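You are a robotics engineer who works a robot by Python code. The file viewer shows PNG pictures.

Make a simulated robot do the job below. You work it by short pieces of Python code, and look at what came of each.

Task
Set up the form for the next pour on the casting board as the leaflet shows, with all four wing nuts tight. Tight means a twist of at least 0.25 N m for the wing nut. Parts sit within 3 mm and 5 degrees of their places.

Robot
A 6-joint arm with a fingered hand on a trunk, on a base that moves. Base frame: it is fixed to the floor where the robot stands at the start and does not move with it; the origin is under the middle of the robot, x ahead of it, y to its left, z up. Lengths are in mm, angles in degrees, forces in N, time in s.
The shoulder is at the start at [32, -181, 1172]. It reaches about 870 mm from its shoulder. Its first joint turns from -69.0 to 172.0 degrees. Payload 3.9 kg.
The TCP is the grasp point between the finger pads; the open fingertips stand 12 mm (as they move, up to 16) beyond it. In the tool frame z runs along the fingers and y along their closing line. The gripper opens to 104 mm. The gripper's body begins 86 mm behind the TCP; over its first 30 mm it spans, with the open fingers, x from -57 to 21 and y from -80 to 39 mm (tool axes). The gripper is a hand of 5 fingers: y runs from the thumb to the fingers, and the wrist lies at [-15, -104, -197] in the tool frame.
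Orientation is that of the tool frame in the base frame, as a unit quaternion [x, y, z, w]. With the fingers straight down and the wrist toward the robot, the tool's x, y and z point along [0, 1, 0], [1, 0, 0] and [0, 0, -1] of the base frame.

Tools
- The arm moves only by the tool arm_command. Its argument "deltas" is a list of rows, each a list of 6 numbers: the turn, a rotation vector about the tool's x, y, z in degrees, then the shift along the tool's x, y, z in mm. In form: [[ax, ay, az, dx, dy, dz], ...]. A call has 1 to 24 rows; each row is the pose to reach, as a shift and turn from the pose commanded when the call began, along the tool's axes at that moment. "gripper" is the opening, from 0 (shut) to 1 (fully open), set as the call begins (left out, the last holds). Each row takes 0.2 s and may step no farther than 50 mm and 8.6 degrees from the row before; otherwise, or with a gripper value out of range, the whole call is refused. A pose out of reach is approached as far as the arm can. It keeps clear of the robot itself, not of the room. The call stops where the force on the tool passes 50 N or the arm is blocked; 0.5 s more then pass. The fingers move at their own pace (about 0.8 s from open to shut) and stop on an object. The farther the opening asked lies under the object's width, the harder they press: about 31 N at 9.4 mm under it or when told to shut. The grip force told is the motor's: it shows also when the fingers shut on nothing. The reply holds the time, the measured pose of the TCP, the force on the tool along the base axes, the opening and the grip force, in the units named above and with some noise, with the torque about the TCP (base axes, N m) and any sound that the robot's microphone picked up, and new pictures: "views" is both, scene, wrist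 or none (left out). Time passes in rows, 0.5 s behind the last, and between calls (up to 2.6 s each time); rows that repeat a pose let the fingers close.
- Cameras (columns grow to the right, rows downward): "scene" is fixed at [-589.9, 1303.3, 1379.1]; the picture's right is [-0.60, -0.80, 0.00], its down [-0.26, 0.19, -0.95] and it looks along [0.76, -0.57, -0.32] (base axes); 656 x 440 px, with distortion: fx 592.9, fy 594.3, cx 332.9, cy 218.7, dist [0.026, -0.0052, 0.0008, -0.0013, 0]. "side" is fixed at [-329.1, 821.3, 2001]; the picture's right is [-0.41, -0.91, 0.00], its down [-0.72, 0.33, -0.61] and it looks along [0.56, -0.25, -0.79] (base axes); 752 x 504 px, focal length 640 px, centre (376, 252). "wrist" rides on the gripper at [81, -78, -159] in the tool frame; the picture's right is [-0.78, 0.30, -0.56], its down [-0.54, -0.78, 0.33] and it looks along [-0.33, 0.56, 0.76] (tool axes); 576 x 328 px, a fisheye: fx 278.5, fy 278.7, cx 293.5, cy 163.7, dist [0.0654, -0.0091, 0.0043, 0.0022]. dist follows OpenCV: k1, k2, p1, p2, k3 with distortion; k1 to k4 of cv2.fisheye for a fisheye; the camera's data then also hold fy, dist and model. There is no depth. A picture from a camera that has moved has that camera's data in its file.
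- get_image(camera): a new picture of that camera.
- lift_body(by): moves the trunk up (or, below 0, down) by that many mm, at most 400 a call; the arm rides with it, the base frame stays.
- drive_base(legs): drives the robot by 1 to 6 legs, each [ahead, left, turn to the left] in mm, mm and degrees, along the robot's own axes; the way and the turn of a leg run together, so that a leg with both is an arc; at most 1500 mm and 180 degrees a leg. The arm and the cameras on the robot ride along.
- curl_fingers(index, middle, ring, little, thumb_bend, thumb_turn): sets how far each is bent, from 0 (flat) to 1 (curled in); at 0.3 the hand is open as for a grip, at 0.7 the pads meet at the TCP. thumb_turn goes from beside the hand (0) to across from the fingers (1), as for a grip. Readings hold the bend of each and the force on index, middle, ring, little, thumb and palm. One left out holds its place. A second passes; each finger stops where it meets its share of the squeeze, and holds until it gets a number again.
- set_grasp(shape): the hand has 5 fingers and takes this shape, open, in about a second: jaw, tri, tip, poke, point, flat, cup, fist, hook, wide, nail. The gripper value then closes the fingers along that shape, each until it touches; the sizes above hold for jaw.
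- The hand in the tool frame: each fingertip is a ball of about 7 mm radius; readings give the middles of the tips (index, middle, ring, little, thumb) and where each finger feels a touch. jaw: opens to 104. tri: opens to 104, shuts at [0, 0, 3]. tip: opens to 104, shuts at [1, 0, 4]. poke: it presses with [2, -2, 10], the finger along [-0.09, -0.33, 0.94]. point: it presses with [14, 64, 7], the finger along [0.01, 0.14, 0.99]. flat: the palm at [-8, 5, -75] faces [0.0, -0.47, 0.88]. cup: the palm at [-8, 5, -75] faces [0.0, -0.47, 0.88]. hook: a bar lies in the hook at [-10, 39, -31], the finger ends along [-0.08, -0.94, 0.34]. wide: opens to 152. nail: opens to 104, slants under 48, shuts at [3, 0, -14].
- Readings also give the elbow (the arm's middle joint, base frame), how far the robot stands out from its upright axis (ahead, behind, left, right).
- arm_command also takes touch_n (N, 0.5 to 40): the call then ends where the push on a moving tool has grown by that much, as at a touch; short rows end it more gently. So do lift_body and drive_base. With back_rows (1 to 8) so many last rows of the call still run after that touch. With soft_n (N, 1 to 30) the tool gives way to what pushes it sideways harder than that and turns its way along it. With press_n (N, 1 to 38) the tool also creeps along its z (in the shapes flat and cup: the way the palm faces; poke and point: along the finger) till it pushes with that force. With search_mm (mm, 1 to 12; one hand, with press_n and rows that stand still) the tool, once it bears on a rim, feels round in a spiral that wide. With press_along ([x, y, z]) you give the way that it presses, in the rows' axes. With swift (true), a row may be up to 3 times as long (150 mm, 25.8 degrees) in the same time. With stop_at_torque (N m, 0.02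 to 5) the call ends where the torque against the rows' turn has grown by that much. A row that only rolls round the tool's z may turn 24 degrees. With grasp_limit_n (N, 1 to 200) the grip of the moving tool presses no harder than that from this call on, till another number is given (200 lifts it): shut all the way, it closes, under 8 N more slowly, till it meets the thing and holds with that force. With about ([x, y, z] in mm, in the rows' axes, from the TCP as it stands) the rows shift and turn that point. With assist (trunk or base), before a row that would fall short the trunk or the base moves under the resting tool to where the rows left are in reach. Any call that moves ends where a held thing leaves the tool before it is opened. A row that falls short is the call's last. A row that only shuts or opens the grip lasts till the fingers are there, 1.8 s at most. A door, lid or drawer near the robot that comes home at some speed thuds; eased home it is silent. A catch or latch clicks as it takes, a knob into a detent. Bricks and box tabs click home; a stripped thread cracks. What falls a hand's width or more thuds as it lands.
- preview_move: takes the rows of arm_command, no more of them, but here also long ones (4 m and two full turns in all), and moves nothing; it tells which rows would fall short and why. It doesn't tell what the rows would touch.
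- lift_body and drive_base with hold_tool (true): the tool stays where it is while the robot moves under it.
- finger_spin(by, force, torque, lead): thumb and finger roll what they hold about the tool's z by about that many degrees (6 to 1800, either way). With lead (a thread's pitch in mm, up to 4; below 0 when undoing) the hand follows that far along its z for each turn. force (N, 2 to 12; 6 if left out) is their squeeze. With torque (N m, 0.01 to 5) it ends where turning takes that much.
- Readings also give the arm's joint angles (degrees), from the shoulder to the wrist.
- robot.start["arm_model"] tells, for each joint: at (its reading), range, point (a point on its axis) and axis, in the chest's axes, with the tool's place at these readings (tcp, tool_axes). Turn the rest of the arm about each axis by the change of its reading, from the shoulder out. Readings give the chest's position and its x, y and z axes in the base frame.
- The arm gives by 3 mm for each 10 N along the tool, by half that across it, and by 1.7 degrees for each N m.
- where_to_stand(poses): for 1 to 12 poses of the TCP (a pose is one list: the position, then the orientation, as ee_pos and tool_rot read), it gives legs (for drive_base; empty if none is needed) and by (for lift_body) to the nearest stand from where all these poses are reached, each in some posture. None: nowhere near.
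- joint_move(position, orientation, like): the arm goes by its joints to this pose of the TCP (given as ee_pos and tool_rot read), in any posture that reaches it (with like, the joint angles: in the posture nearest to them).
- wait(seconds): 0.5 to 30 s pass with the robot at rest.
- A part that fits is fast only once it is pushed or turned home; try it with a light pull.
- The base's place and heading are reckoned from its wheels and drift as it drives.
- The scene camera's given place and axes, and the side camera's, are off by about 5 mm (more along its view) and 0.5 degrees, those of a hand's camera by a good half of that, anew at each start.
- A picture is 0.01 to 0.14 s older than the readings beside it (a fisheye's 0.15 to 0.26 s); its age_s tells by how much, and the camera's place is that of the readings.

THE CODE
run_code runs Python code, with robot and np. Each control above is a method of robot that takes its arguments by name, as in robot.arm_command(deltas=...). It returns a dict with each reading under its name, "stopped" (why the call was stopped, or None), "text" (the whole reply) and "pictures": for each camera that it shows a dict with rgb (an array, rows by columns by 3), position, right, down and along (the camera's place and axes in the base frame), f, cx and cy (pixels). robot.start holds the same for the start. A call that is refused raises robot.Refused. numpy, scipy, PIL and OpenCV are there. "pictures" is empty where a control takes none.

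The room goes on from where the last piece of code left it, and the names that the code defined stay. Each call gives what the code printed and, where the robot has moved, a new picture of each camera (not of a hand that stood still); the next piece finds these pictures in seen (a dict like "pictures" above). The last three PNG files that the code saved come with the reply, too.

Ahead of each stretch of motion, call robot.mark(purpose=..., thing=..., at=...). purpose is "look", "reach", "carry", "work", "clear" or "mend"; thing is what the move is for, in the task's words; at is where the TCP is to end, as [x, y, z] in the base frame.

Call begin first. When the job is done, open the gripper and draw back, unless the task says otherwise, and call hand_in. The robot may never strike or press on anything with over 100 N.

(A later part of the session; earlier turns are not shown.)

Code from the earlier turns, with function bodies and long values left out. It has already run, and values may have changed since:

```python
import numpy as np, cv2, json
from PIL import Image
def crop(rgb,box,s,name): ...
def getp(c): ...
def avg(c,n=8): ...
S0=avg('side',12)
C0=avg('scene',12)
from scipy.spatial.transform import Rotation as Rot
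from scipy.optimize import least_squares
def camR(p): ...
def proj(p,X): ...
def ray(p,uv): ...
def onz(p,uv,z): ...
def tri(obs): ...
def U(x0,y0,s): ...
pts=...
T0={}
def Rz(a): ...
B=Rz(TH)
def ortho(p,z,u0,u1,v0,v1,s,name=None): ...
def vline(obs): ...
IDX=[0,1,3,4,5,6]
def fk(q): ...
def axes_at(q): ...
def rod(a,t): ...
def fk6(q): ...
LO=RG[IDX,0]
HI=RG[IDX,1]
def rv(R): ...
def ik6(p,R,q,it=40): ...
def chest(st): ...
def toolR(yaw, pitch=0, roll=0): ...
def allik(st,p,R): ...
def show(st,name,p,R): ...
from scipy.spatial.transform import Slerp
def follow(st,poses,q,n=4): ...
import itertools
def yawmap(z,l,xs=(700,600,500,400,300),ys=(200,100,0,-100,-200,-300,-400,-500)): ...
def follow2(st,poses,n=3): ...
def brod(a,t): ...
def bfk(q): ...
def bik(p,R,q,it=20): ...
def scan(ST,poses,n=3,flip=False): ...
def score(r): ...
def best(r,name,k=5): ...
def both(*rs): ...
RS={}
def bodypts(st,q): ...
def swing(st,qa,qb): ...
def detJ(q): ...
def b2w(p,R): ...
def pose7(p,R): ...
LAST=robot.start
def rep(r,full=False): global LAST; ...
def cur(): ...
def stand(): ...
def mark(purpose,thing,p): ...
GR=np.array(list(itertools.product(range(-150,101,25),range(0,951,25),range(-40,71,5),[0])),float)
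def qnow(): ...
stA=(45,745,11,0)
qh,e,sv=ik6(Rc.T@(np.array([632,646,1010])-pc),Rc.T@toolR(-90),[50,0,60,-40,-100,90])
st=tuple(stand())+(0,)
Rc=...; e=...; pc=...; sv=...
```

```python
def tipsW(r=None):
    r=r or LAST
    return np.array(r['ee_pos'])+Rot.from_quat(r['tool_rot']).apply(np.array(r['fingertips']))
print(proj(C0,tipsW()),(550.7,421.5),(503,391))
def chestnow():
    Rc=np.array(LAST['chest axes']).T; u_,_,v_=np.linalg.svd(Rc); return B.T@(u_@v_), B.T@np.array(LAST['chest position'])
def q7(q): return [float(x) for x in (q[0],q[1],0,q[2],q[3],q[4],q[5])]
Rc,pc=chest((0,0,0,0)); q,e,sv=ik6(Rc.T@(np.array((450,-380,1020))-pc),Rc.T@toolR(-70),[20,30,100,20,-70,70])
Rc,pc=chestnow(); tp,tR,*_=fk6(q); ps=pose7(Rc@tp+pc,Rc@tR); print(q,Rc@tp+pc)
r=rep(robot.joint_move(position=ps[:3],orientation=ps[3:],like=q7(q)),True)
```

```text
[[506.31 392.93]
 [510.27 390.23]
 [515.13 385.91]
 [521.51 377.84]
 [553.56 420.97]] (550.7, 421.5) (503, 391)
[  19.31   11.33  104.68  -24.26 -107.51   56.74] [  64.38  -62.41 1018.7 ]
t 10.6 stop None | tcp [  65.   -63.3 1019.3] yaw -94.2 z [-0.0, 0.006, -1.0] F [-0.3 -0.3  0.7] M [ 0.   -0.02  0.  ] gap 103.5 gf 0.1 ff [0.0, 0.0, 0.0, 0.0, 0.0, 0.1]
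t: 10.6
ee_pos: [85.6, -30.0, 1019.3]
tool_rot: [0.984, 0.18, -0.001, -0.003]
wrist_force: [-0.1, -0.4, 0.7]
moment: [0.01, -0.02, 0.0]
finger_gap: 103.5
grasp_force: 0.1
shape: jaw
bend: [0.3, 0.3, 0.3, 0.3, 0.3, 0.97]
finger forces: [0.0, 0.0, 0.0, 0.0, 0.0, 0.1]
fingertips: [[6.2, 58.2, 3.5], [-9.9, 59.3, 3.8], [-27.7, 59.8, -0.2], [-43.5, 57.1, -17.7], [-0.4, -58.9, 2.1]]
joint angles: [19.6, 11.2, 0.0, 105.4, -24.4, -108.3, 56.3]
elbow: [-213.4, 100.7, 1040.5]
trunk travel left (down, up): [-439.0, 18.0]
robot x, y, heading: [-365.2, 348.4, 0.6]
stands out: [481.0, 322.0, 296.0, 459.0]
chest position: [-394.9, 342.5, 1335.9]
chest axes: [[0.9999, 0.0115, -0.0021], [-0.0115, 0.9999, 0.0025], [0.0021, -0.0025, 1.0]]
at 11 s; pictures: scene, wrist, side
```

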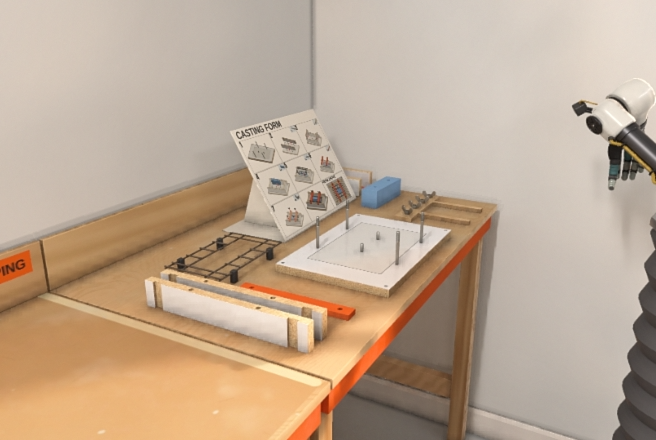

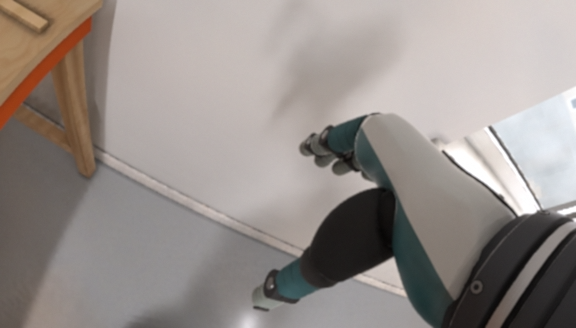

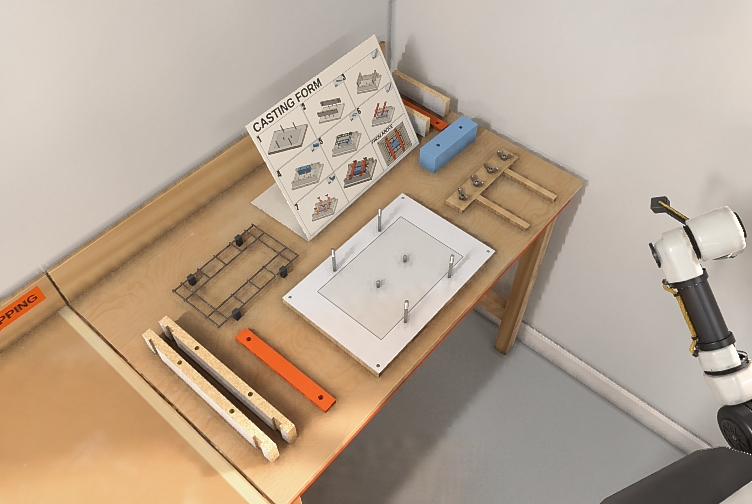

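```python
def leg_to(u,v,h):
    s=stand(); d=Rz(s[2]).T[:2,:2]@(np.array([u,v])-s[:2]); th=np.radians(h-s[2])
    if abs(th)>1e-3:
        V=np.array([[np.sin(th),-(1-np.cos(th))],[1-np.cos(th),np.sin(th)]])/th; d=np.linalg.solve(V,d)
    return [float(d[0]),float(d[1]),float(h-s[2])]
lg=leg_to(45,745,11); print(lg)
r=rep(robot.drive_base(legs=[lg])); print(stand())
```

```text
[199.28405190479452, 304.7534060505666, 35.3]
t 13.5 stop None | tcp [ 553.8  460.5 1018.5] yaw -58.3 z [-0.002, 0.002, -1.0] F [-0.5  0.1  0. ] M [0.   0.   0.02] gap 103.5 gf 0.0 ff [0.0, 0.0, 0.0, 0.0, 0.0, 0.0]
[ 39.2  746.15  11.6 ]
at 13 s; pictures: scene, wrist, side
```

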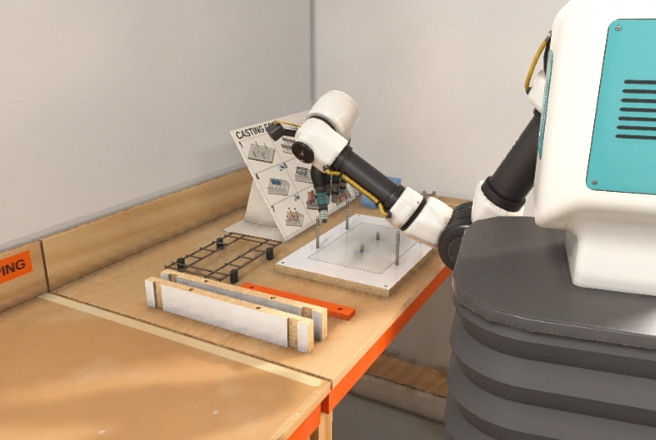

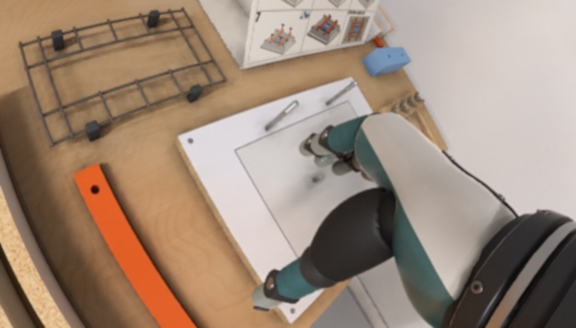

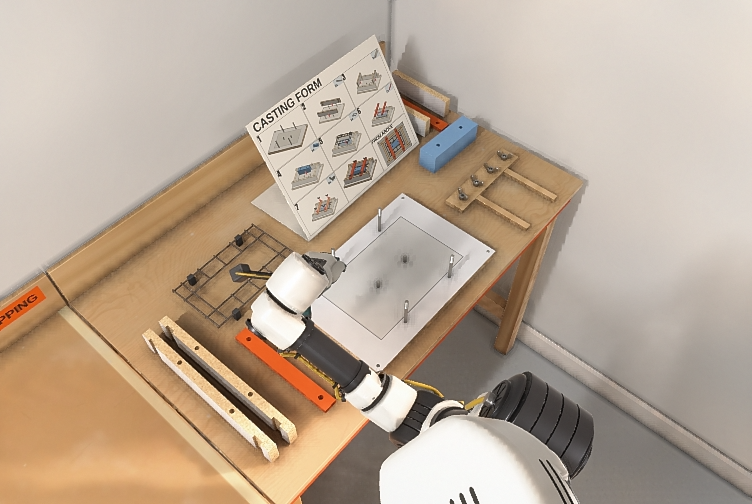

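```python
VIEWS={}
def snap(name,n=6):
    p=avg('wrist',n); p['ee']=np.array(LAST['ee_pos']); p['q']=np.array(LAST['tool_rot']); p['tips']=np.array(LAST['fingertips']); p['stand']=stand(); VIEWS[name]=p; return p
w=snap('v1')
Rt=Rot.from_quat(w['q']).as_matrix(); print(Rt.T@(w['position']-w['ee']),Rt.T@camR(w))
r=robot.get_image(camera='wrist'); print(r['text'],r['pictures']['wrist']['position'],w['position'])
crop(w['rgb'],(0,0,300,328),4,'a.png'); crop(w['rgb'],(220,0,440,200),5.5,'b.png')
for k in ['screwFL','screwNL','lineFL','lineFR','baseFL','baseFR','topFL','topFR','pinLt','bar1F']: print(k,proj(w,T0[k]))
```

```text
[  81.94  -78.35 -160.75] [[-0.78 -0.53 -0.33]
 [ 0.3  -0.78  0.55]
 [-0.56  0.33  0.76]]
taken [ 288.5  762.3 1179.4] [ 288.5  762.3 1179.4]
screwFL [[189.5  137.26]]
screwNL [[291.04 308.46]]
lineFL [[233.83 147.36]]
lineFR [[348.08  99.16]]
baseFL [[266.18 125.68]]
baseFR [[326.96 101.89]]
topFL [[296.22 100.23]]
topFR [[356.7   80.72]]
pinLt [[321.87 173.55]]
bar1F [[ 92.91 185.25]]
at 13 s; pictures: a.png, b.png
```

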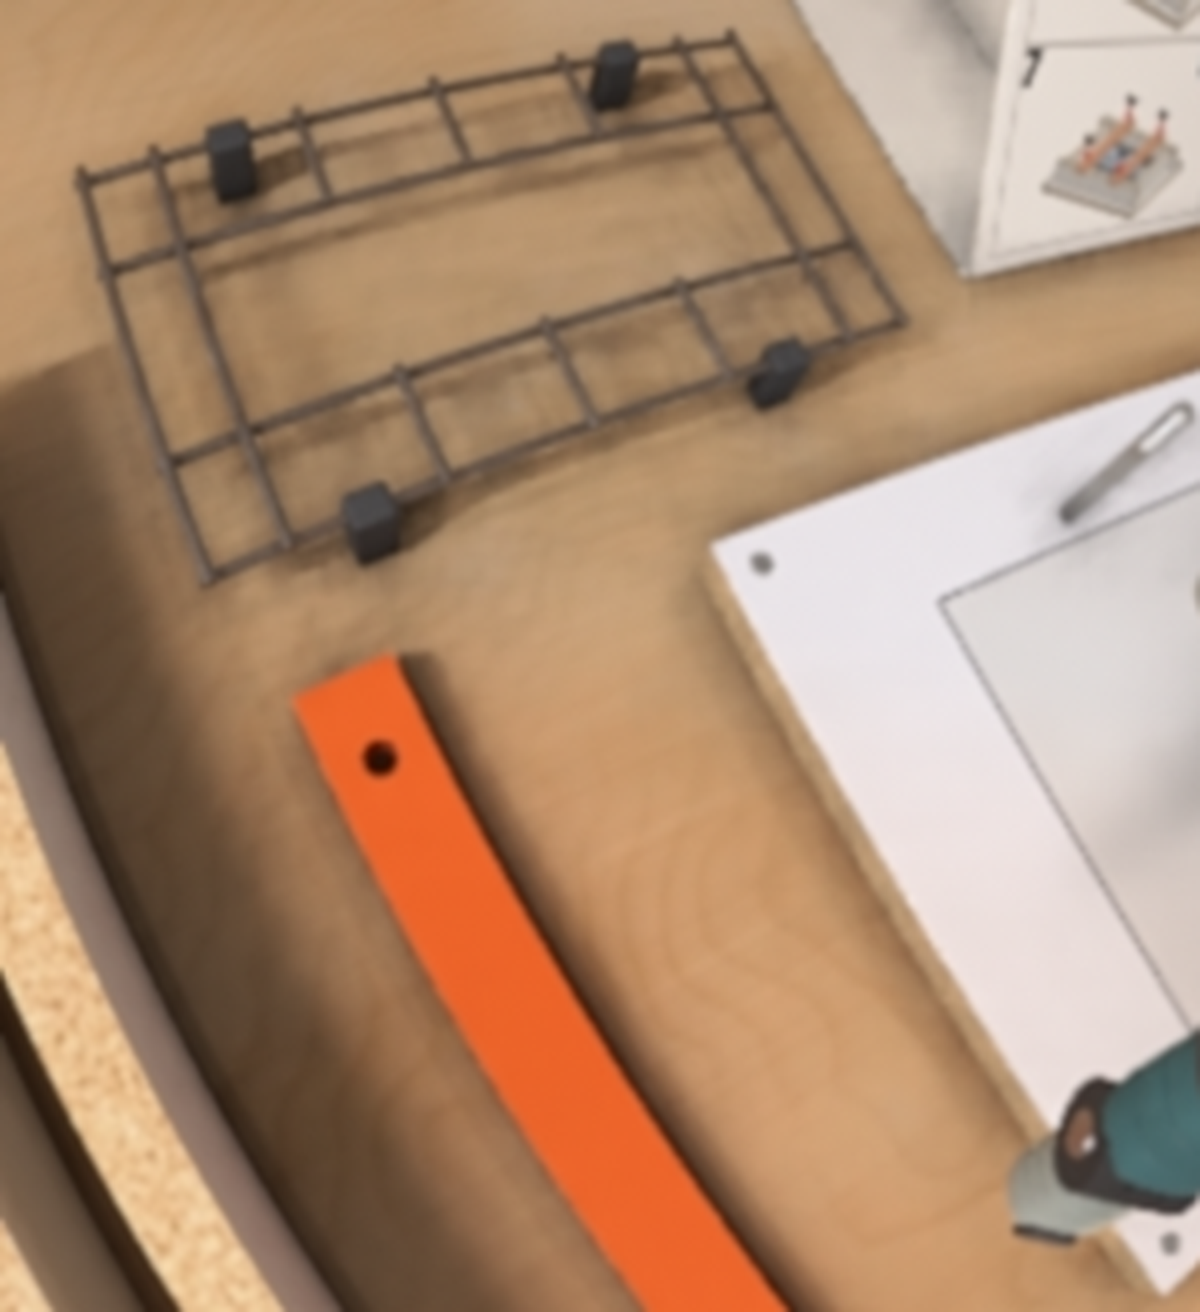

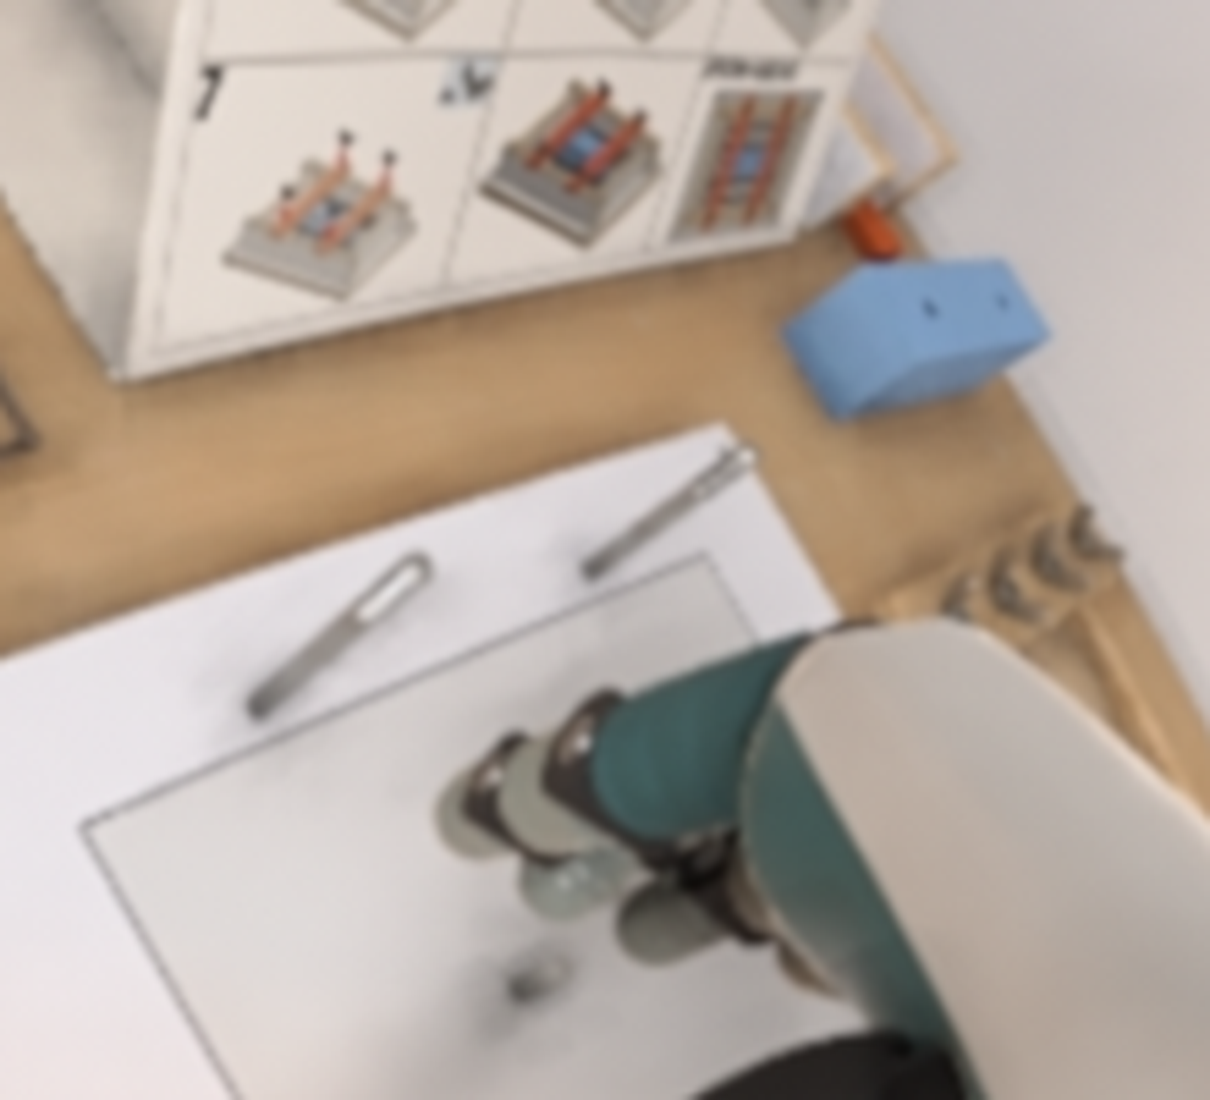

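```python
from scipy.ndimage import map_coordinates, gaussian_filter
def setpose(p,pos,R):
    q=dict(p); q['position']=np.array(pos,float); q['right'],q['down'],q['along']=R[:,0],R[:,1],R[:,2]; q['_R']=R; return q
_camR0=camR
def camR(p):
    return p['_R'] if '_R' in p else _camR0(p)
def tobench(p): return setpose(p,B.T@p['position'],B.T@camR(p))
def RV(d): return Rot.from_rotvec(np.radians(d)).as_matrix()
def nudge(p,d): return setpose(p,p['position']+d[:3],camR(p)@RV(d[3:6]))
def seg(a,b,kind='e',step=6,trim=3):
    a=np.array(a,float);b=np.array(b,float);L=np.linalg.norm(b-a);n=max(2,int((L-2*trim)/step)+1)
    s=np.linspace(trim/L,1-trim/L,n)[:,None]; return (a+(b-a)*s,np.tile((b-a)/L,(n,1)),np.full(n,kind))
def circ(c,r,n=12):
    t=np.arange(n)*2*np.pi/n; return (np.array(c,float)+r*np.stack([np.cos(t),np.sin(t),0*t],1),np.stack([-np.sin(t),np.cos(t),0*t],1),np.full(n,'e'))
def cat(L): return tuple(np.concatenate([x[i] for x in L]) for i in range(3))
def rect(a,b,z,kind='e',sides='FNLR',**k):
    d={'F':((a,-b,z),(a,b,z)),'N':((-a,-b,z),(-a,b,z)),'L':((-a,b,z),(a,b,z)),'R':((-a,-b,z),(a,-b,z))}
    return [seg(*d[s],kind,**k) for s in sides]
def match(p,X,T,K,rng=3,mask=None,thr=4):
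    img=p['rgb'].astype(float); uv=proj(p,X); t=proj(p,X+T*0.5)-uv; t/=np.linalg.norm(t,axis=1,keepdims=True)+1e-12; n=np.stack([-t[:,1],t[:,0]],1)
    s=np.arange(-rng-1.5,rng+1.51,0.25); prof=0
    for a in (-1,0,1):
        Q=uv[:,None]+n[:,None]*s[None,:,None]+a*t[:,None]
        prof=prof+np.stack([map_coordinates(img[...,c],[Q[...,1],Q[...,0]],order=1,mode='nearest') for c in range(3)],-1)/3
    from scipy.ndimage import gaussian_filter1d as g1
    e=np.linalg.norm(g1(prof,2.4,axis=1,order=1,mode='nearest'),axis=2)*4/np.sqrt(3)
    dk=g1(prof.mean(2),3.2,axis=1,order=2,mode='nearest')*16
    resp=np.where((K=='d')[:,None],dk,e); inner=np.abs(s)<=rng
    lm=np.zeros_like(resp,bool); lm[:,1:-1]=(resp[:,1:-1]>=resp[:,:-2])&(resp[:,1:-1]>resp[:,2:])
    sc_=np.where(lm&inner,resp*np.exp(-s**2/(2*rng**2)),-1); i=np.clip(sc_.argmax(1),1,len(s)-2); ar=np.arange(len(X))
    a,b,c=resp[ar,i-1],resp[ar,i],resp[ar,i+1]; off=s[i]+0.25*0.5*(a-c)/np.where(np.abs(a-2*b+c)<1e-9,-1e-9,a-2*b+c)
    H,W_=img.shape[:2]; ok=(sc_[ar,i]>0)&(b>thr)&(uv[:,0]>3)&(uv[:,0]<W_-4)&(uv[:,1]>3)&(uv[:,1]<H-4)&(((X-p['position'])@camR(p))[:,2]>0)
    if mask is not None: ok&=mask[np.clip(uv[:,1].round().astype(int),0,H-1),np.clip(uv[:,0].round().astype(int),0,W_-1)]==0
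    return uv+n*off[:,None],n,ok
def handmask(p,grow=5):
    m=np.zeros((328,576),np.uint8)
    cv2.fillPoly(m,[np.array([(356,125),(372,111),(396,112),(445,148),(515,212),(560,210),(576,220),(576,328),(440,328),(405,290),(394,255),(345,272),(318,285),(300,258),(325,212),(360,190),(385,186),(355,165)])],1)
    Rt=Rot.from_quat(p['q']).as_matrix(); raw=p.get('raw',p); tp=proj(raw,p['ee']+p['tips']@Rt.T)
    cv2.line(m,tuple(int(x) for x in tp[4]),(325,262),1,36)
    for i in range(4): cv2.line(m,tuple(int(x) for x in tp[i]),(365,140+8*i),1,30)
    return cv2.dilate(m,np.ones((2*grow+1,2*grow+1),np.uint8))
def overlay(p,Xs,box,s,name,pts=None):
    im=np.array(Image.fromarray(p['rgb']).crop(box).resize((int((box[2]-box[0])*s),int((box[3]-box[1])*s)),Image.BICUBIC))
    for X,col in Xs:
        for u in proj(p,X):
            if np.all(np.abs(u)<3000): cv2.circle(im,(int((u[0]+.5-box[0])*s),int((u[1]+.5-box[1])*s)),1,col,-1)
    if pts is not None:
        for u in pts: cv2.circle(im,(int((u[0]+.5-box[0])*s),int((u[1]+.5-box[1])*s)),1,(255,255,0),-1)
    Image.fromarray(im).save(name)
BC=np.array([552,245,873.])
Sb,Cb=tobench(S0),tobench(C0); wb=tobench(w); wb['raw']=w
wa,wb2=U(0,0,4),U(220,0,5.5)
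wp={'screwFL':wa(762,563),'screwNL':wa(1170,1243),'lineFL':wa(940,601),'lineFR':wb2(705,553),'baseFL':wb2(259,708),'baseFR':wb2(594,570),'topFL':wb2(418,566),'topFR':wb2(745,455),'pinLb':wb2(521,988),'bar1F':wa(380,758),
 'ch1':wa(615,52),'ch2':wa(228,136),'ch3':wa(790,355),'ch4':wa(371,500),'mFL':wa(82,184),'mFR':wa(732,43),'mNR':wa(902,321),'mNL':wa(208,577),'core hL':wb2(930,308),'core hR':wb2(1003,300)}
known={}
for a,sa_ in (('F',1),('N',-1)):
    for b,sb_ in (('L',1),('R',-1)):
        known['screw'+a+b]=BC+[122*sa_,188*sb_,0.3]; known['line'+a+b]=BC+[89.3*sa_,139.6*sb_,0]; known['base'+a+b]=BC+[99*sa_,75*sb_,0]
known['pinLb']=BC+[0,45,0];known['pinRb']=BC+[0,-45,0]
names=list(pts); 
def res(x):
    cs=[nudge(c,x[6*i:6*i+6]) for i,c in enumerate((Sb,Cb,wb))]; X=dict(zip(names,x[18:].reshape(-1,3))); out=[]
    Xa=x[18:].reshape(-1,3)
    out.append(((proj(cs[0],Xa)-np.array([pts[k][0] for k in names]))/.3).ravel()); out.append(((proj(cs[1],Xa)-np.array([pts[k][1] for k in names]))/.3).ravel())
    out.append(((proj(cs[2],[X[k] for k in wp])-np.array(list(wp.values())))/.4).ravel())
    for k in known: out.append((X[k]-known[k])/(.3 if k[:4]!='base' else np.array([.2,.2,1])))
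    for a in('FL','FR','NL','NR'): out.append((X['top'+a]-X['base'+a])[:2]/.2)
    out.append(np.array([X[k][2]-X['w1hF'][2] for k in('w1hN','w2hF','w2hN')]+[X['nut1'][2]-X['nut4'][2],X['core hL'][2]-X['core hR'][2],X['w1hF'][2]-X['e1NLt'][2]])/.3)
    out.append(x[:18]/np.tile([10,10,10,.7,.7,.7],3))
    return np.concatenate(out)
x=np.concatenate([np.zeros(18)]+[B.T@T0[k] for k in names]); s_=least_squares(res,x,loss='soft_l1'); x=s_.x
print(x[:18].reshape(3,6),np.sqrt(np.mean(s_.fun**2)))
TW=dict(zip(names,x[18:].reshape(-1,3)))
for k in names: print(k,TW[k])
SC,CC,w1=[nudge(c,x[6*i:6*i+6]) for i,c in enumerate((Sb,Cb,wb))]
```

```text
[[ 2.61  2.77 -1.87  0.04  0.19 -0.24]
 [-0.85  3.79 -0.68  0.06 -0.02 -0.32]
 [ 2.6   0.1   0.32  0.04  0.05  0.15]] 0.5507585276468737
screwFL [674.21 432.92 873.39]
screwFR [674.08  57.08 873.24]
screwNR [429.85  56.98 873.21]
screwNL [429.92 433.01 873.16]
lineFL [641.2  384.45 873.  ]
lineFR [641.3  105.36 872.96]
lineNR [462.71 105.43 872.99]
lineNL [462.61 384.57 873.06]
baseFL [650.98 320.04 873.38]
baseFR [651.01 170.01 873.62]
baseNR [453.02 170.01 873.24]
baseNL [453.03 319.99 873.03]
topFL [650.98 320.09 947.85]
topFR [651.06 170.06 946.45]
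topNR [453.08 170.03 948.15]
topNL [453.08 319.99 948.02]
pinLb [551.99 290.03 873.02]
pinRb [552.04 200.03 873.05]
pinLt [552.02 290.39 892.43]
pinRt [552.07 200.76 892.27]
w1hF [706.75 647.26 907.9 ]
w1hN [557.47 644.87 907.89]
w2hF [707.2  688.56 907.87]
w2hN [557.74 689.42 907.9 ]
w2NLt [452.49 699.27 910.26]
w2NLb [454.03 697.63 854.78]
w2NRt [454.01 679.94 907.9 ]
w2FLt [811.5  697.3  907.63]
w1NRt [454.74 632.68 906.71]
w1NLb [454.18 651.95 855.2 ]
w1FLt [810.04 658.55 907.83]
bar1F [668.95 556.03 865.84]
bar1N [471.35 552.21 865.54]
core hL [ 702.41 -111.76  907.86]
core hR [ 699.01 -201.94  907.84]
coreNLt [680.61 -74.9  906.55]
coreFLt [728.58 -75.62 904.59]
coreNRt [ 672.08 -239.28  907.17]
coreNLb [678.83 -74.04 855.1 ]
nut1 [570.68 -39.26 875.41]
nut2 [571.03 -98.85 875.32]
nut3 [ 571.16 -158.7   875.21]
nut4 [ 571.49 -219.06  875.38]
e1NLt [ 779.82 -160.6   907.91]
e2NLt [ 784.16 -251.19  911.37]
e1NLb [ 778.94 -160.57  855.77]
tableNR [ 383.75 -291.4   853.55]
ch1 [873.47 399.93 882.43]
ch2 [869.04 537.97 881.28]
ch3 [735.07 393.65 881.13]
ch4 [730.84 532.03 881.11]
mFL [867.92 585.2  878.94]
mFR [875.25 352.56 880.43]
mNR [736.33 346.07 879.58]
mNL [728.69 580.07 878.25]
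at 13 s; pictures: none, as the robot has not moved
```

```python
OFF=dict(t=np.array([2.6,0.1,0.3]),R=np.eye(3))
def r2w(p,R): return OFF['R']@(p-BC)+BC+OFF['t'],OFF['R']@R
def w2r(p,R): return OFF['R'].T@(np.array(p,float)-BC-OFF['t'])+BC,OFF['R'].T@R
def curW(): return r2w(*cur())
CMD=cur()
def resync():
    global CMD; CMD=cur()
def cmdW(): return r2w(*CMD)
def plan(way,vmax=42,wmax=7.5,rnd=25,ease=True,start=None):
    P_=[start or CMD]+[w2r(p,R) for p,R in way]; dp=[];dr=[];sv=[]
    for (pa,Ra),(pb,Rb_) in zip(P_[:-1],P_[1:]):
        r=rv(Ra.T@Rb_); L=max(np.linalg.norm(pb-pa)/vmax,np.degrees(np.linalg.norm(r))/wmax,1e-3); n=max(2,int(L*40))
        for s in np.arange(n)/n: dp.append(pa+(pb-pa)*s); dr.append(Rot.from_matrix(Ra@Rot.from_rotvec(r*s).as_matrix()).as_quat())
    dp.append(P_[-1][0]); dr.append(Rot.from_matrix(P_[-1][1]).as_quat()); dp=np.array(dp);dr=np.array(dr)
    for i in range(1,len(dr)):
        if dr[i]@dr[i-1]<0: dr[i]*=-1
    k=int(rnd/vmax*40)
    if k>0 and len(way)>1:
        D=np.hstack([dp,dr]); E=D.copy()
        for i in range(len(D)):
            m=min(k,i,len(D)-1-i); E[i]=D[i-m:i+m+1].mean(0)
        dp,dr=E[:,:3],E[:,3:]
    Rs=Rot.from_quat(dr); ds=np.maximum(np.linalg.norm(np.diff(dp,axis=0),axis=1)/vmax,np.degrees((Rs[:-1].inv()*Rs[1:]).magnitude())/wmax)+1e-9
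    S=np.concatenate([[0],np.cumsum(ds)]); L=S[-1]
    n=int(np.ceil(L-1e-6))+(1 if ease and L>1.5 else 0); n=max(n,1); wts=np.ones(n)
    if ease and L>1.5: wts[0]=.55;wts[-1]=.45
    tt=np.cumsum(wts)/wts.sum()*L; sl=Slerp(S,Rs)
    return [(np.array([np.interp(t,S,dp[:,j]) for j in range(3)]),sl(min(t,L)).as_matrix()) for t in tt]
def torows(seq):
    p0,R0=CMD; return [[float(v) for v in np.concatenate([np.degrees(rv(R0.T@R)),R0.T@(p-p0)])] for p,R in seq]
def check(seq):
    Rc,pc=chestnow(); q=qnow(); SV=1e9;MG=1e9;ez=1e9;vm=1e9;dq=0
    for p,R in seq:
        qn,e,sv=ik6(Rc.T@(p-pc),Rc.T@R,q,25); dq=max(dq,np.abs(qn-q).max()); q=qn
        if e>1: return 'IK FAIL at %s e=%.1f q=%s'%(p.round(0),e,q.round(0))
        SV=min(SV,sv);MG=min(MG,(q-LO).min(),(HI-q).min()); _,_,pts_,_,wc=fk6(q); el=Rc@pts_[2]+pc; ez=min(ez,el[2]); vm=min(vm,el[1],(Rc@wc+pc)[1])
    return 'rows %d sv %.0f margin %.0f elbow z %.0f vmin %.0f dq %.0f q %s'%(len(seq),SV,MG,ez,vm,dq,q.round(0))
def move(way,gap=None,hold=0,vmax=42,wmax=7.5,rnd=25,ease=True,dry=False,**kw):
    global CMD
    seq=plan(way,vmax,wmax,rnd,ease); seq+=[seq[-1]]*hold; c=check(seq); print(c)
    if dry:
        for i in range(0,min(len(seq),24),24): print(robot.preview_move(deltas=torows(seq[:24]))['text'])
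        return
    if 'FAIL' in c: raise RuntimeError(c)
    if gap is not None: kw['gripper']=float(np.clip(gap/104,0,1))
    while seq:
        part,seq=seq[:24],seq[24:]
        r=robot.arm_command(deltas=torows(part),**kw); rep(r); kw.pop('gripper',None)
        if r['stopped'] is not None or any(k in kw for k in('press_n','soft_n')): resync(); break
        CMD=part[-1]
    return r
mark('reach','far long wall',[632,646,895])
way=[([632.1,646.1,958],toolR(-89.1))]
move(way,dry=True)
r=move(way,gap=30); print(r['fingertips'],r['bend'])
```

```text
rows 6 sv 71 margin 8 elbow z 1043 vmin 561 dq 14 q [  45.  -13.   49.  -45. -105.  103.]
every row is in reach
fingertips at the last pose, as now bent (base frame): [[330.0, 800.0, 955.0], [315.0, 792.0, 954.0], [300.0, 784.0, 958.0], [285.0, 780.0, 977.0], [274.0, 903.0, 956.0]]
rows 6 sv 71 margin 8 elbow z 1043 vmin 561 dq 14 q [  45.  -13.   49.  -45. -105.  103.]
t 15.2 stop None | tcp [630.2 644.1 959.1] yaw -89.1 z [-0.002, -0.002, -1.0] F [-0.9  0.9  0.2] M [-0.01  0.02 -0.02] gap 29.7 gf 0.1 ff [0.1, 0.0, 0.1, 0.0, 0.0, 0.0]
   > joints allow a turn about the tool's z of: [30.0, -30.0]
[[6.1, 19.4, 3.1], [-11.1, 21.1, 4.0], [-27.5, 22.6, -0.3], [-41.5, 25.3, -12.2], [-0.1, -19.7, 2.2]] [0.61, 0.59, 0.58, 0.59, 0.59, 1.0]
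at 15 s; pictures: scene, wrist, side
```

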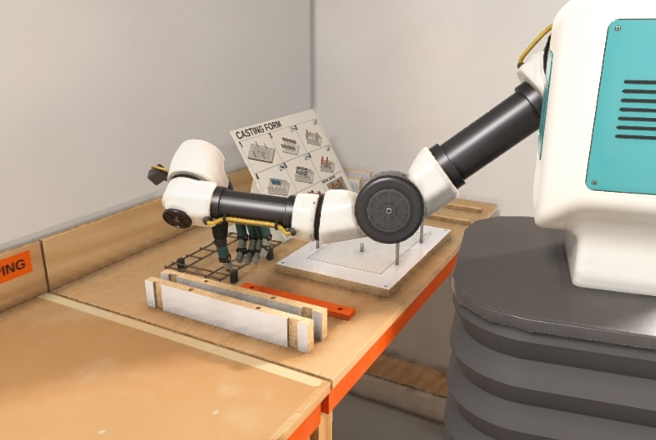

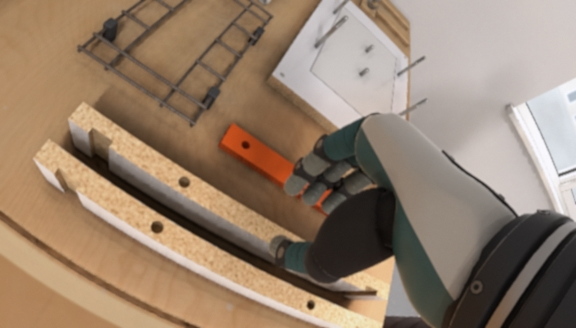

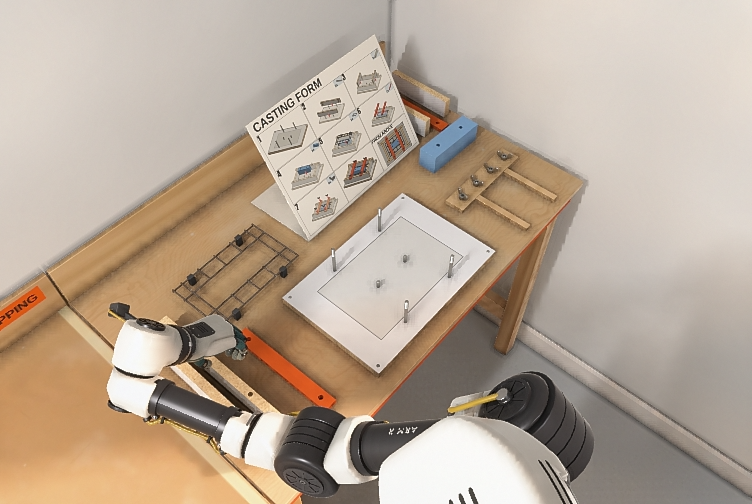

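```python
def wview(name,n=6):
    p=snap(name,n); q=tobench(p); pos,R=r2w(q['position'],camR(q)); q=setpose(q,pos,R); q['raw']=p; q['mask']=handmask(q); VIEWS[name]=q; return q
def xf(M,p,R): return (M[0]@R.T+p,M[1]@R.T,M[2])
def wallM(L=356,T=18,H=53,hr=5,gi=140,go=159,gd=6,face=True):
    # local: x along, y toward the grooved face, z up from the bottom
    a=L/2;b=T/2
    S=[seg((-a,-b,H),(a,-b,H)),seg((-gi,b,H),(gi,b,H)),circ((75,0,H),hr),circ((-75,0,H),hr)]
    for s in(1,-1):
        S+=[seg((s*a,-b,H),(s*a,b,H),step=3),seg((s*go,b,H),(s*a,b,H),step=4)]
    return cat(S)
def boardM(studs=True,outer=(134,200)):
    S=rect(89.3,139.6,0,'d',step=8)+rect(outer[0],outer[1],0,'e',step=10)
    return xf(cat(S),BC,np.eye(3))
w2=wview('v2')
wA=(np.array([632.1,646.07,855]),Rz(0.92)); wB=(np.array([632.5,689,855]),Rz(-0.33))
overlay(w2,[(xf(wallM(),*wA)[0],(255,0,0)),(xf(wallM(),*wB)[0],(0,0,255))],(20,90,400,328),3.4,'a.png')
overlay(w2,[(boardM()[0],(255,0,0)),(np.array([TW[k] for k in names]),(0,255,0))],(60,0,440,170),3.4,'b.png')
overlay(SC,[(boardM()[0],(255,0,0)),(xf(wallM(),*wA)[0],(255,0,0)),(xf(wallM(),*wB)[0],(0,0,255))],(130,180,510,480),3.4,'c.png')
```

```text
at 15 s; pictures: a.png, b.png, c.png
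```

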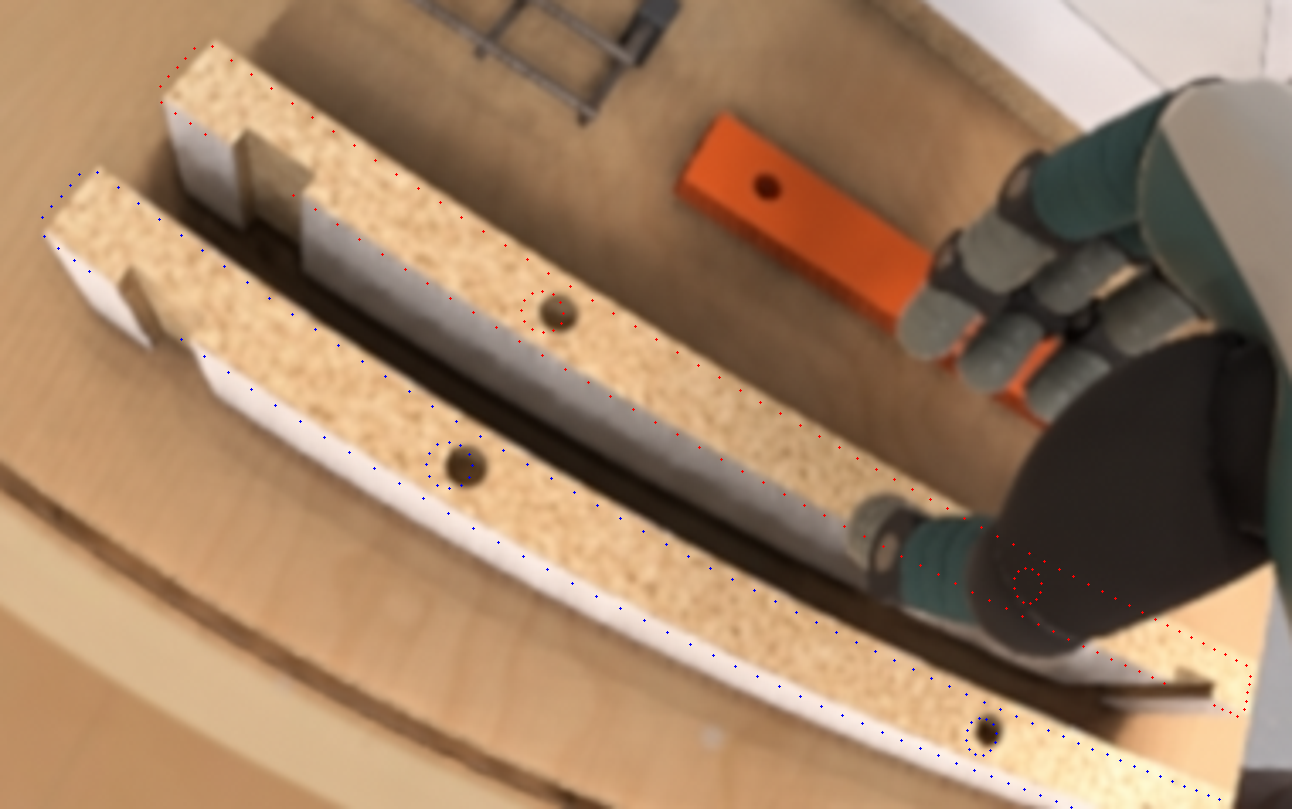

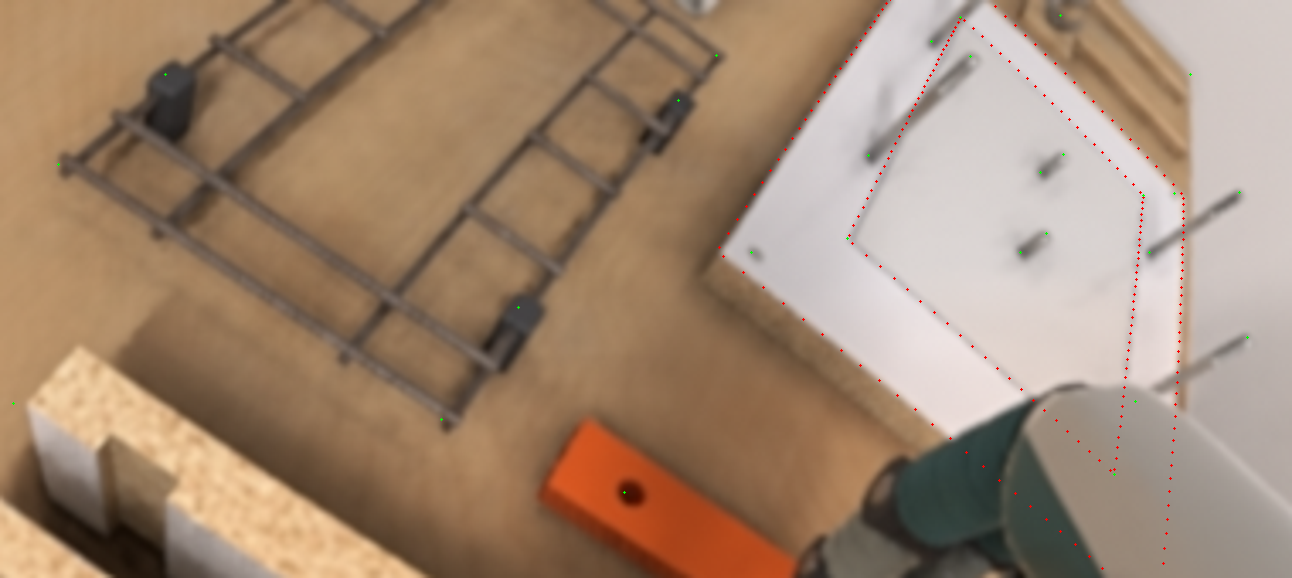

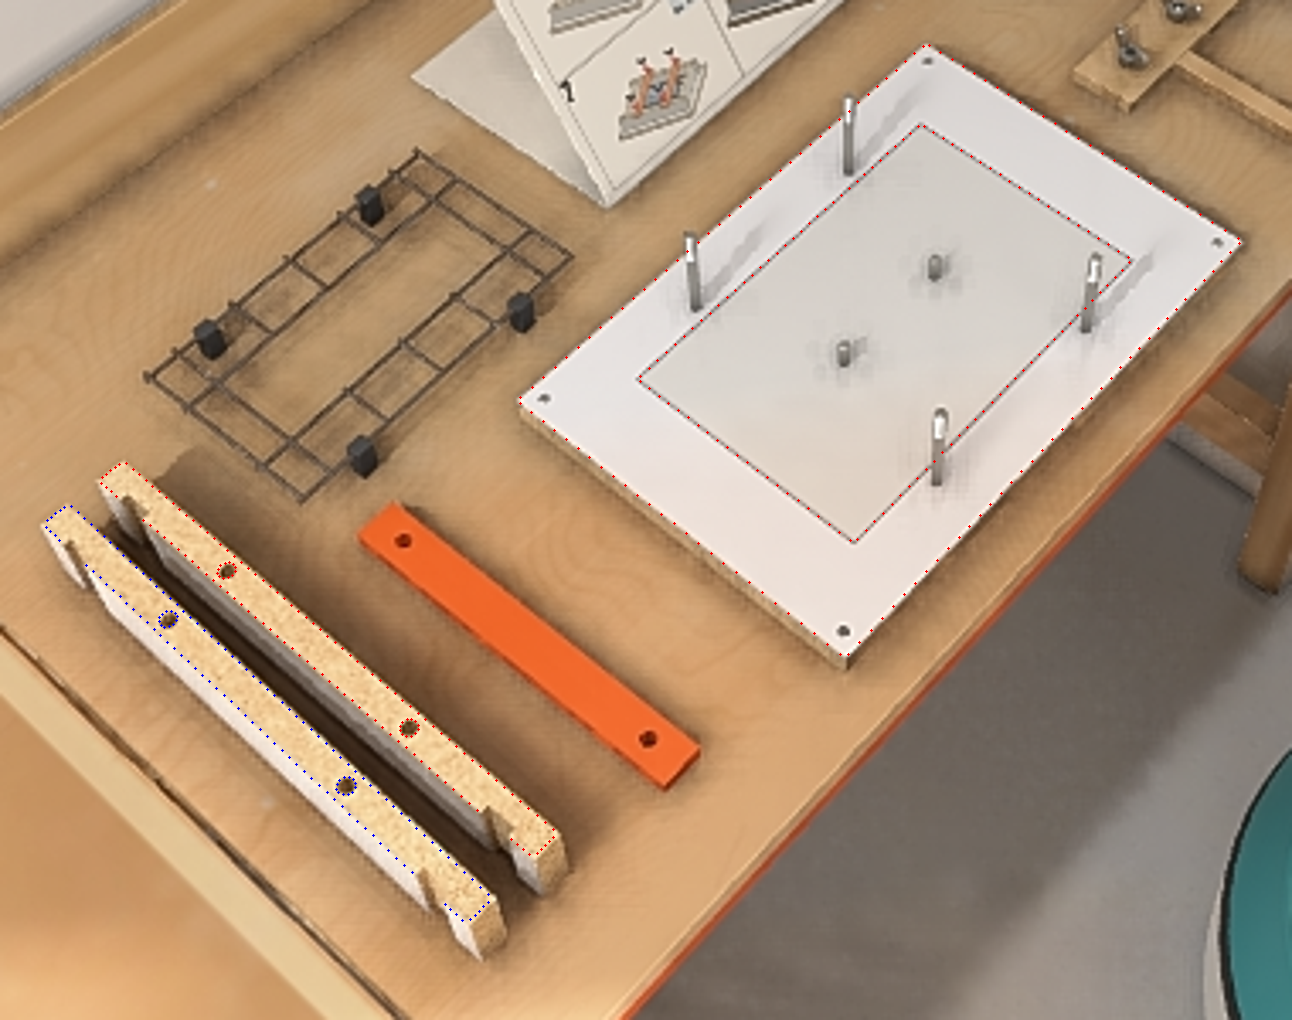

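```python
def fit(x0,build,sig,rngs=(4,3,2,1.5),extra=None,spx=0.35,verbose=True,prior=None):
    x=np.array(x0,float); xp=x.copy() if prior is None else np.array(prior,float); sig=np.array(sig,float)
    for rg in rngs:
        ms=[match(c,*M,rng=rg,mask=c.get('mask')) for c,M in build(x)]
        def res(y):
            o=[(((proj(c,M[0][ok])-m[ok])*n[ok]).sum(1))/spx for (c,M),(m,n,ok) in zip(build(y),ms) if ok.any()]
            o=np.concatenate(o); o=np.sign(o)*np.sqrt(np.log1p(o*o))   # Cauchy loss on picture terms only
            return np.concatenate([o,(y-xp)/sig]+([extra(y)] if extra else []))
        s=least_squares(res,x,x_scale=np.minimum(sig,1),max_nfev=40); x=s.x
    sd=np.sqrt(np.diag(np.linalg.inv(s.jac.T@s.jac)))
    if verbose: print('n,med px',[(int(ok.sum()),round(float(np.median(np.abs(((proj(c,M[0][ok])-m[ok])*n[ok]).sum(1)))),2) if ok.any() else None) for (c,M),(m,n,ok) in zip(build(x),ms)])
    return x,sd
w1['mask']=handmask(w1)
def wallMs(d,bottom=True):
    L,T,H,hr,gi,go=d; a=L/2;b=T/2
    S=[seg((-a,-b,H),(a,-b,H),step=356/40*L/356),circ((75,0,H),hr),circ((-75,0,H),hr)]
    def sg(p,q,n): 
        p=np.array(p,float);q=np.array(q,float);l=np.linalg.norm(q-p); s=((np.arange(n)+1)/(n+1))[:,None]; return (p+(q-p)*s,np.tile((q-p)/l,(n,1)),np.full(n,'e'))
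    S[0]=sg((-a,-b,H),(a,-b,H),40); S.append(sg((-gi,b,H),(gi,b,H),32))
    for s in(1,-1):
        S+=[sg((s*a,-b,H),(s*a,b,H),4),sg((s*go,b,H),(s*a,b,H),3)]
        if bottom: S+=[sg((s*gi,b,H-25),(s*gi,b,H),4),sg((s*go,b,H-25),(s*go,b,H),4),sg((s*a,b,H-25),(s*a,b,H),4)]
    if bottom=='all': S.append(sg((-gi,b,0),(gi,b,0),25))
    return cat(S)
def sg(p,q,n,k='e'):
    p=np.array(p,float);q=np.array(q,float);l=np.linalg.norm(q-p); s=((np.arange(n)+1)/(n+1))[:,None]; return (p+(q-p)*s,np.tile((q-p)/l,(n,1)),np.full(n,k))
def boardMs(a=134,b=200,la=89.3,lb=139.6):
    S=[]
    for s in(1,-1): S+=[sg((s*a,-b,0),(s*a,b,0),30),sg((-a,s*b,0),(a,s*b,0),20),sg((s*la,-lb,0),(s*la,lb,0),30,'d'),sg((-la,s*lb,0),(la,s*lb,0),20,'d')]
    return xf(cat(S),BC,np.eye(3))
def studsM(which='FL FR NL NR'.split(),z0=4,z1=40):
    S=[]
    for k in which:
        c=known['base'+k]; S.append(sg(c+[0,0,z0],c+[0,0,z1],6,'d'))
    return cat(S)
def build(x):
    cs=[nudge(c,x[6*i:6*i+6]) for i,c in enumerate((SC,CC,w1,w2))]
    bd=boardMs(*x[24:28]); d=x[28:34]; zt=x[40]
    A=xf(wallMs(d),[x[34],x[35],zt],Rz(x[36])); Bw=xf(wallMs(d,'all'),[x[37],x[38],zt],Rz(x[39]))
    return [(c,bd) for c in cs]+[(cs[i],m) for i in(0,1,3) for m in (A,Bw)]+[(cs[0],studsM()),(cs[1],studsM())]
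x0=np.concatenate([np.zeros(24),[134,200,89.3,139.6],[356,18,53,4.5,140,159],[632.1,646.07,.92,632.5,689,-.33,855]])
sig=np.concatenate([np.tile([3,3,3,.3,.3,.3],4),[1,1,.3,.3],[3,1,3,1,2,2],[3,3,1,3,3,1,.2]])
xs,sd=fit(x0,build,sig)
print(xs[:24].reshape(4,6)); print(xs[24:28],xs[28:34],xs[34:]); print(sd[24:])
```

```text
n,med px [(200, 0.07), (194, 0.1), (106, 0.06), (126, 0.09), (133, 0.06), (159, 0.09), (131, 0.12), (157, 0.12), (92, 0.12), (137, 0.15), (24, 0.69), (23, 0.33)]
[[-1.68  2.26  1.52  0.07  0.    0.05]
 [-1.72  4.23  2.39  0.01  0.02 -0.03]
 [ 1.    1.    1.6  -0.1   0.08 -0.02]
 [ 3.68  3.26  1.53 -0.01  0.14  0.09]]
[134.97 200.47  89.35 139.41] [359.17  19.08  53.39   4.37 139.34 158.89] [631.97 646.68   0.9  632.57 689.6   -0.1  854.92]
[0.12 0.22 0.1  0.17 0.33 0.05 0.17 0.05 0.18 0.2  0.23 0.39 0.04 0.24 0.41 0.04 0.17]
at 15 s; pictures: none, as the robot has not moved
```

```python
_match0=match
GAM=2.2
def match(p,X,T,K,rng=3,mask=None,thr=3):
    if p.get('_g')!=(GAM,id(p['rgb'])):
        key=(GAM,id(p['rgb']))
        if key not in LIN: LIN[key]=((p['rgb']/255.)**GAM*255,p['rgb'])
    q=dict(p); q['rgb']=LIN[(GAM,id(p['rgb']))][0]
    return _match0(q,X,T,K,rng,mask,thr)
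LIN={}
xs2,sd=fit(xs,build,sig,rngs=(2,1.5),prior=x0)
print(xs2[:24].reshape(4,6)); print(xs2[24:28],xs2[28:34],xs2[34:])
raw=w2['raw']; Rt=Rot.from_quat(raw['q']).as_matrix()
ang=np.linspace(0,2*np.pi,40); sph=[]
for t in raw['tips']:
    c=raw['ee']+Rt@t; d=c-raw['position']; d/=np.linalg.norm(d); a=np.cross(d,[0,0,1]);a/=np.linalg.norm(a);b=np.cross(d,a)
    sph.append(c+7*(np.cos(ang)[:,None]*a+np.sin(ang)[:,None]*b)); sph.append(c[None])
overlay(raw,[(np.concatenate(sph),(255,0,0))],(250,140,370,280),8,'a.png')
```

```text
n,med px [(200, 0.06), (199, 0.1), (105, 0.07), (136, 0.11), (134, 0.1), (159, 0.1), (132, 0.1), (159, 0.11), (93, 0.11), (137, 0.13), (24, 0.72), (24, 0.34)]
[[-1.28  1.27  1.27  0.05 -0.01  0.05]
 [-2.21  4.02  2.17  0.02 -0.   -0.04]
 [ 0.53  0.77  1.71 -0.05  0.03  0.  ]
 [ 4.04  2.9   1.35 -0.03  0.18  0.08]]
[134.65 200.06  89.36 139.28] [359.09  18.73  53.09   4.64 139.16 159.34] [632.09 646.36   0.9  632.7  689.37  -0.1  854.96]
at 15 s; pictures: a.png
```

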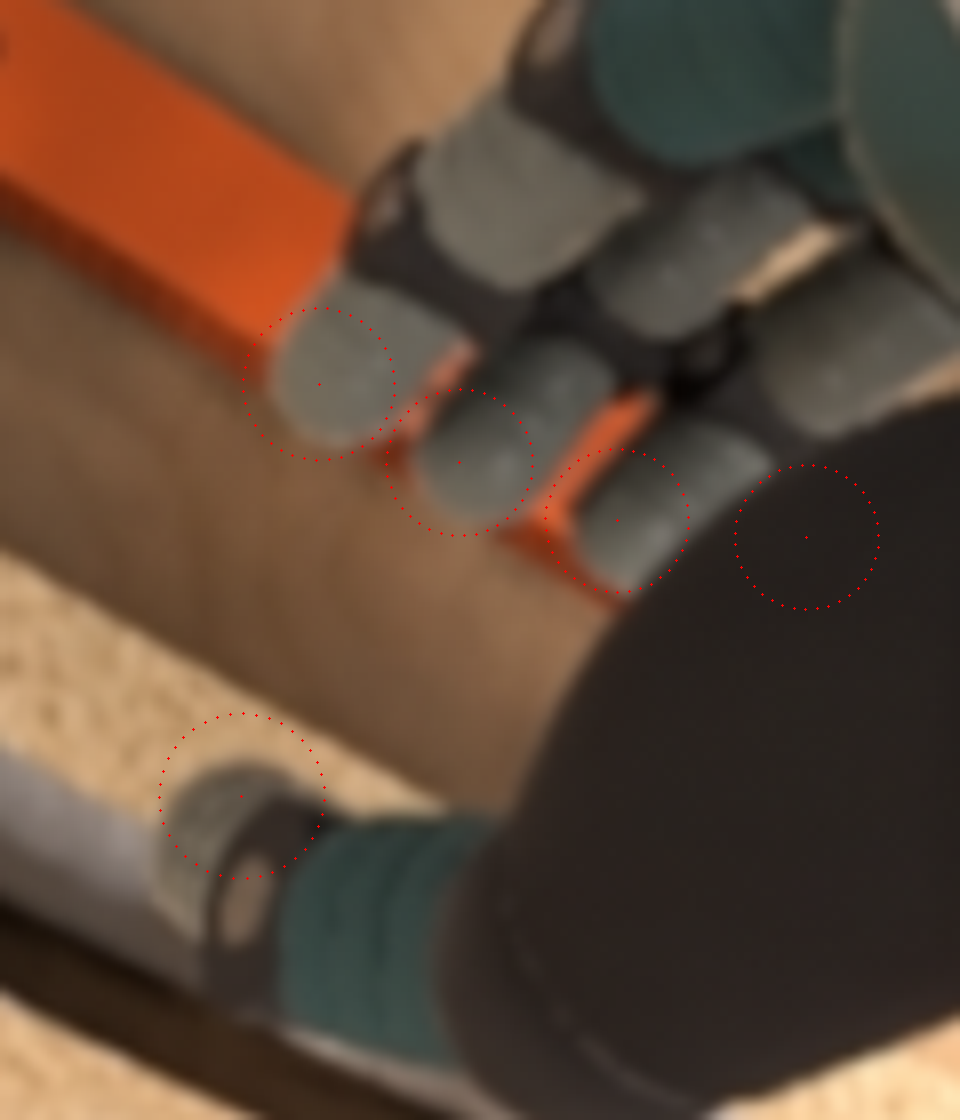

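```python
def toolpt(raw,uv,x):
    Rt=Rot.from_quat(raw['q']).as_matrix(); o=Rt.T@(raw['position']-raw['ee']); d=Rt.T@ray(raw,uv); return o+d*(x-o[0])/d[0]
k=U(250,140,8)
print('thumb hinge',toolpt(raw,k(243,900),8),'index dip',toolpt(raw,k(385,210),13),'index pip',toolpt(raw,k(555,30),14))
print('thumb prox', toolpt(raw,k(450,1060),0),toolpt(raw,k(480,818),0), toolpt(raw,k(300,1020),0),toolpt(raw,k(330,820),0))
crop(seen['scene']['rgb'],(190,200,300,290),8,'a.png')
crop(seen['side']['rgb'],(170,290,270,380),8,'b.png')
```

```text
thumb hinge [  8.   -34.94 -19.8 ] index dip [ 13.    28.86 -12.2 ] index pip [ 14.    38.31 -33.75]
thumb prox [  0.   -44.68 -39.49] [  0.   -26.37 -34.43] [  0.   -40.99 -19.22] [  0.   -23.95 -13.87]
at 15 s; pictures: a.png, b.png
```

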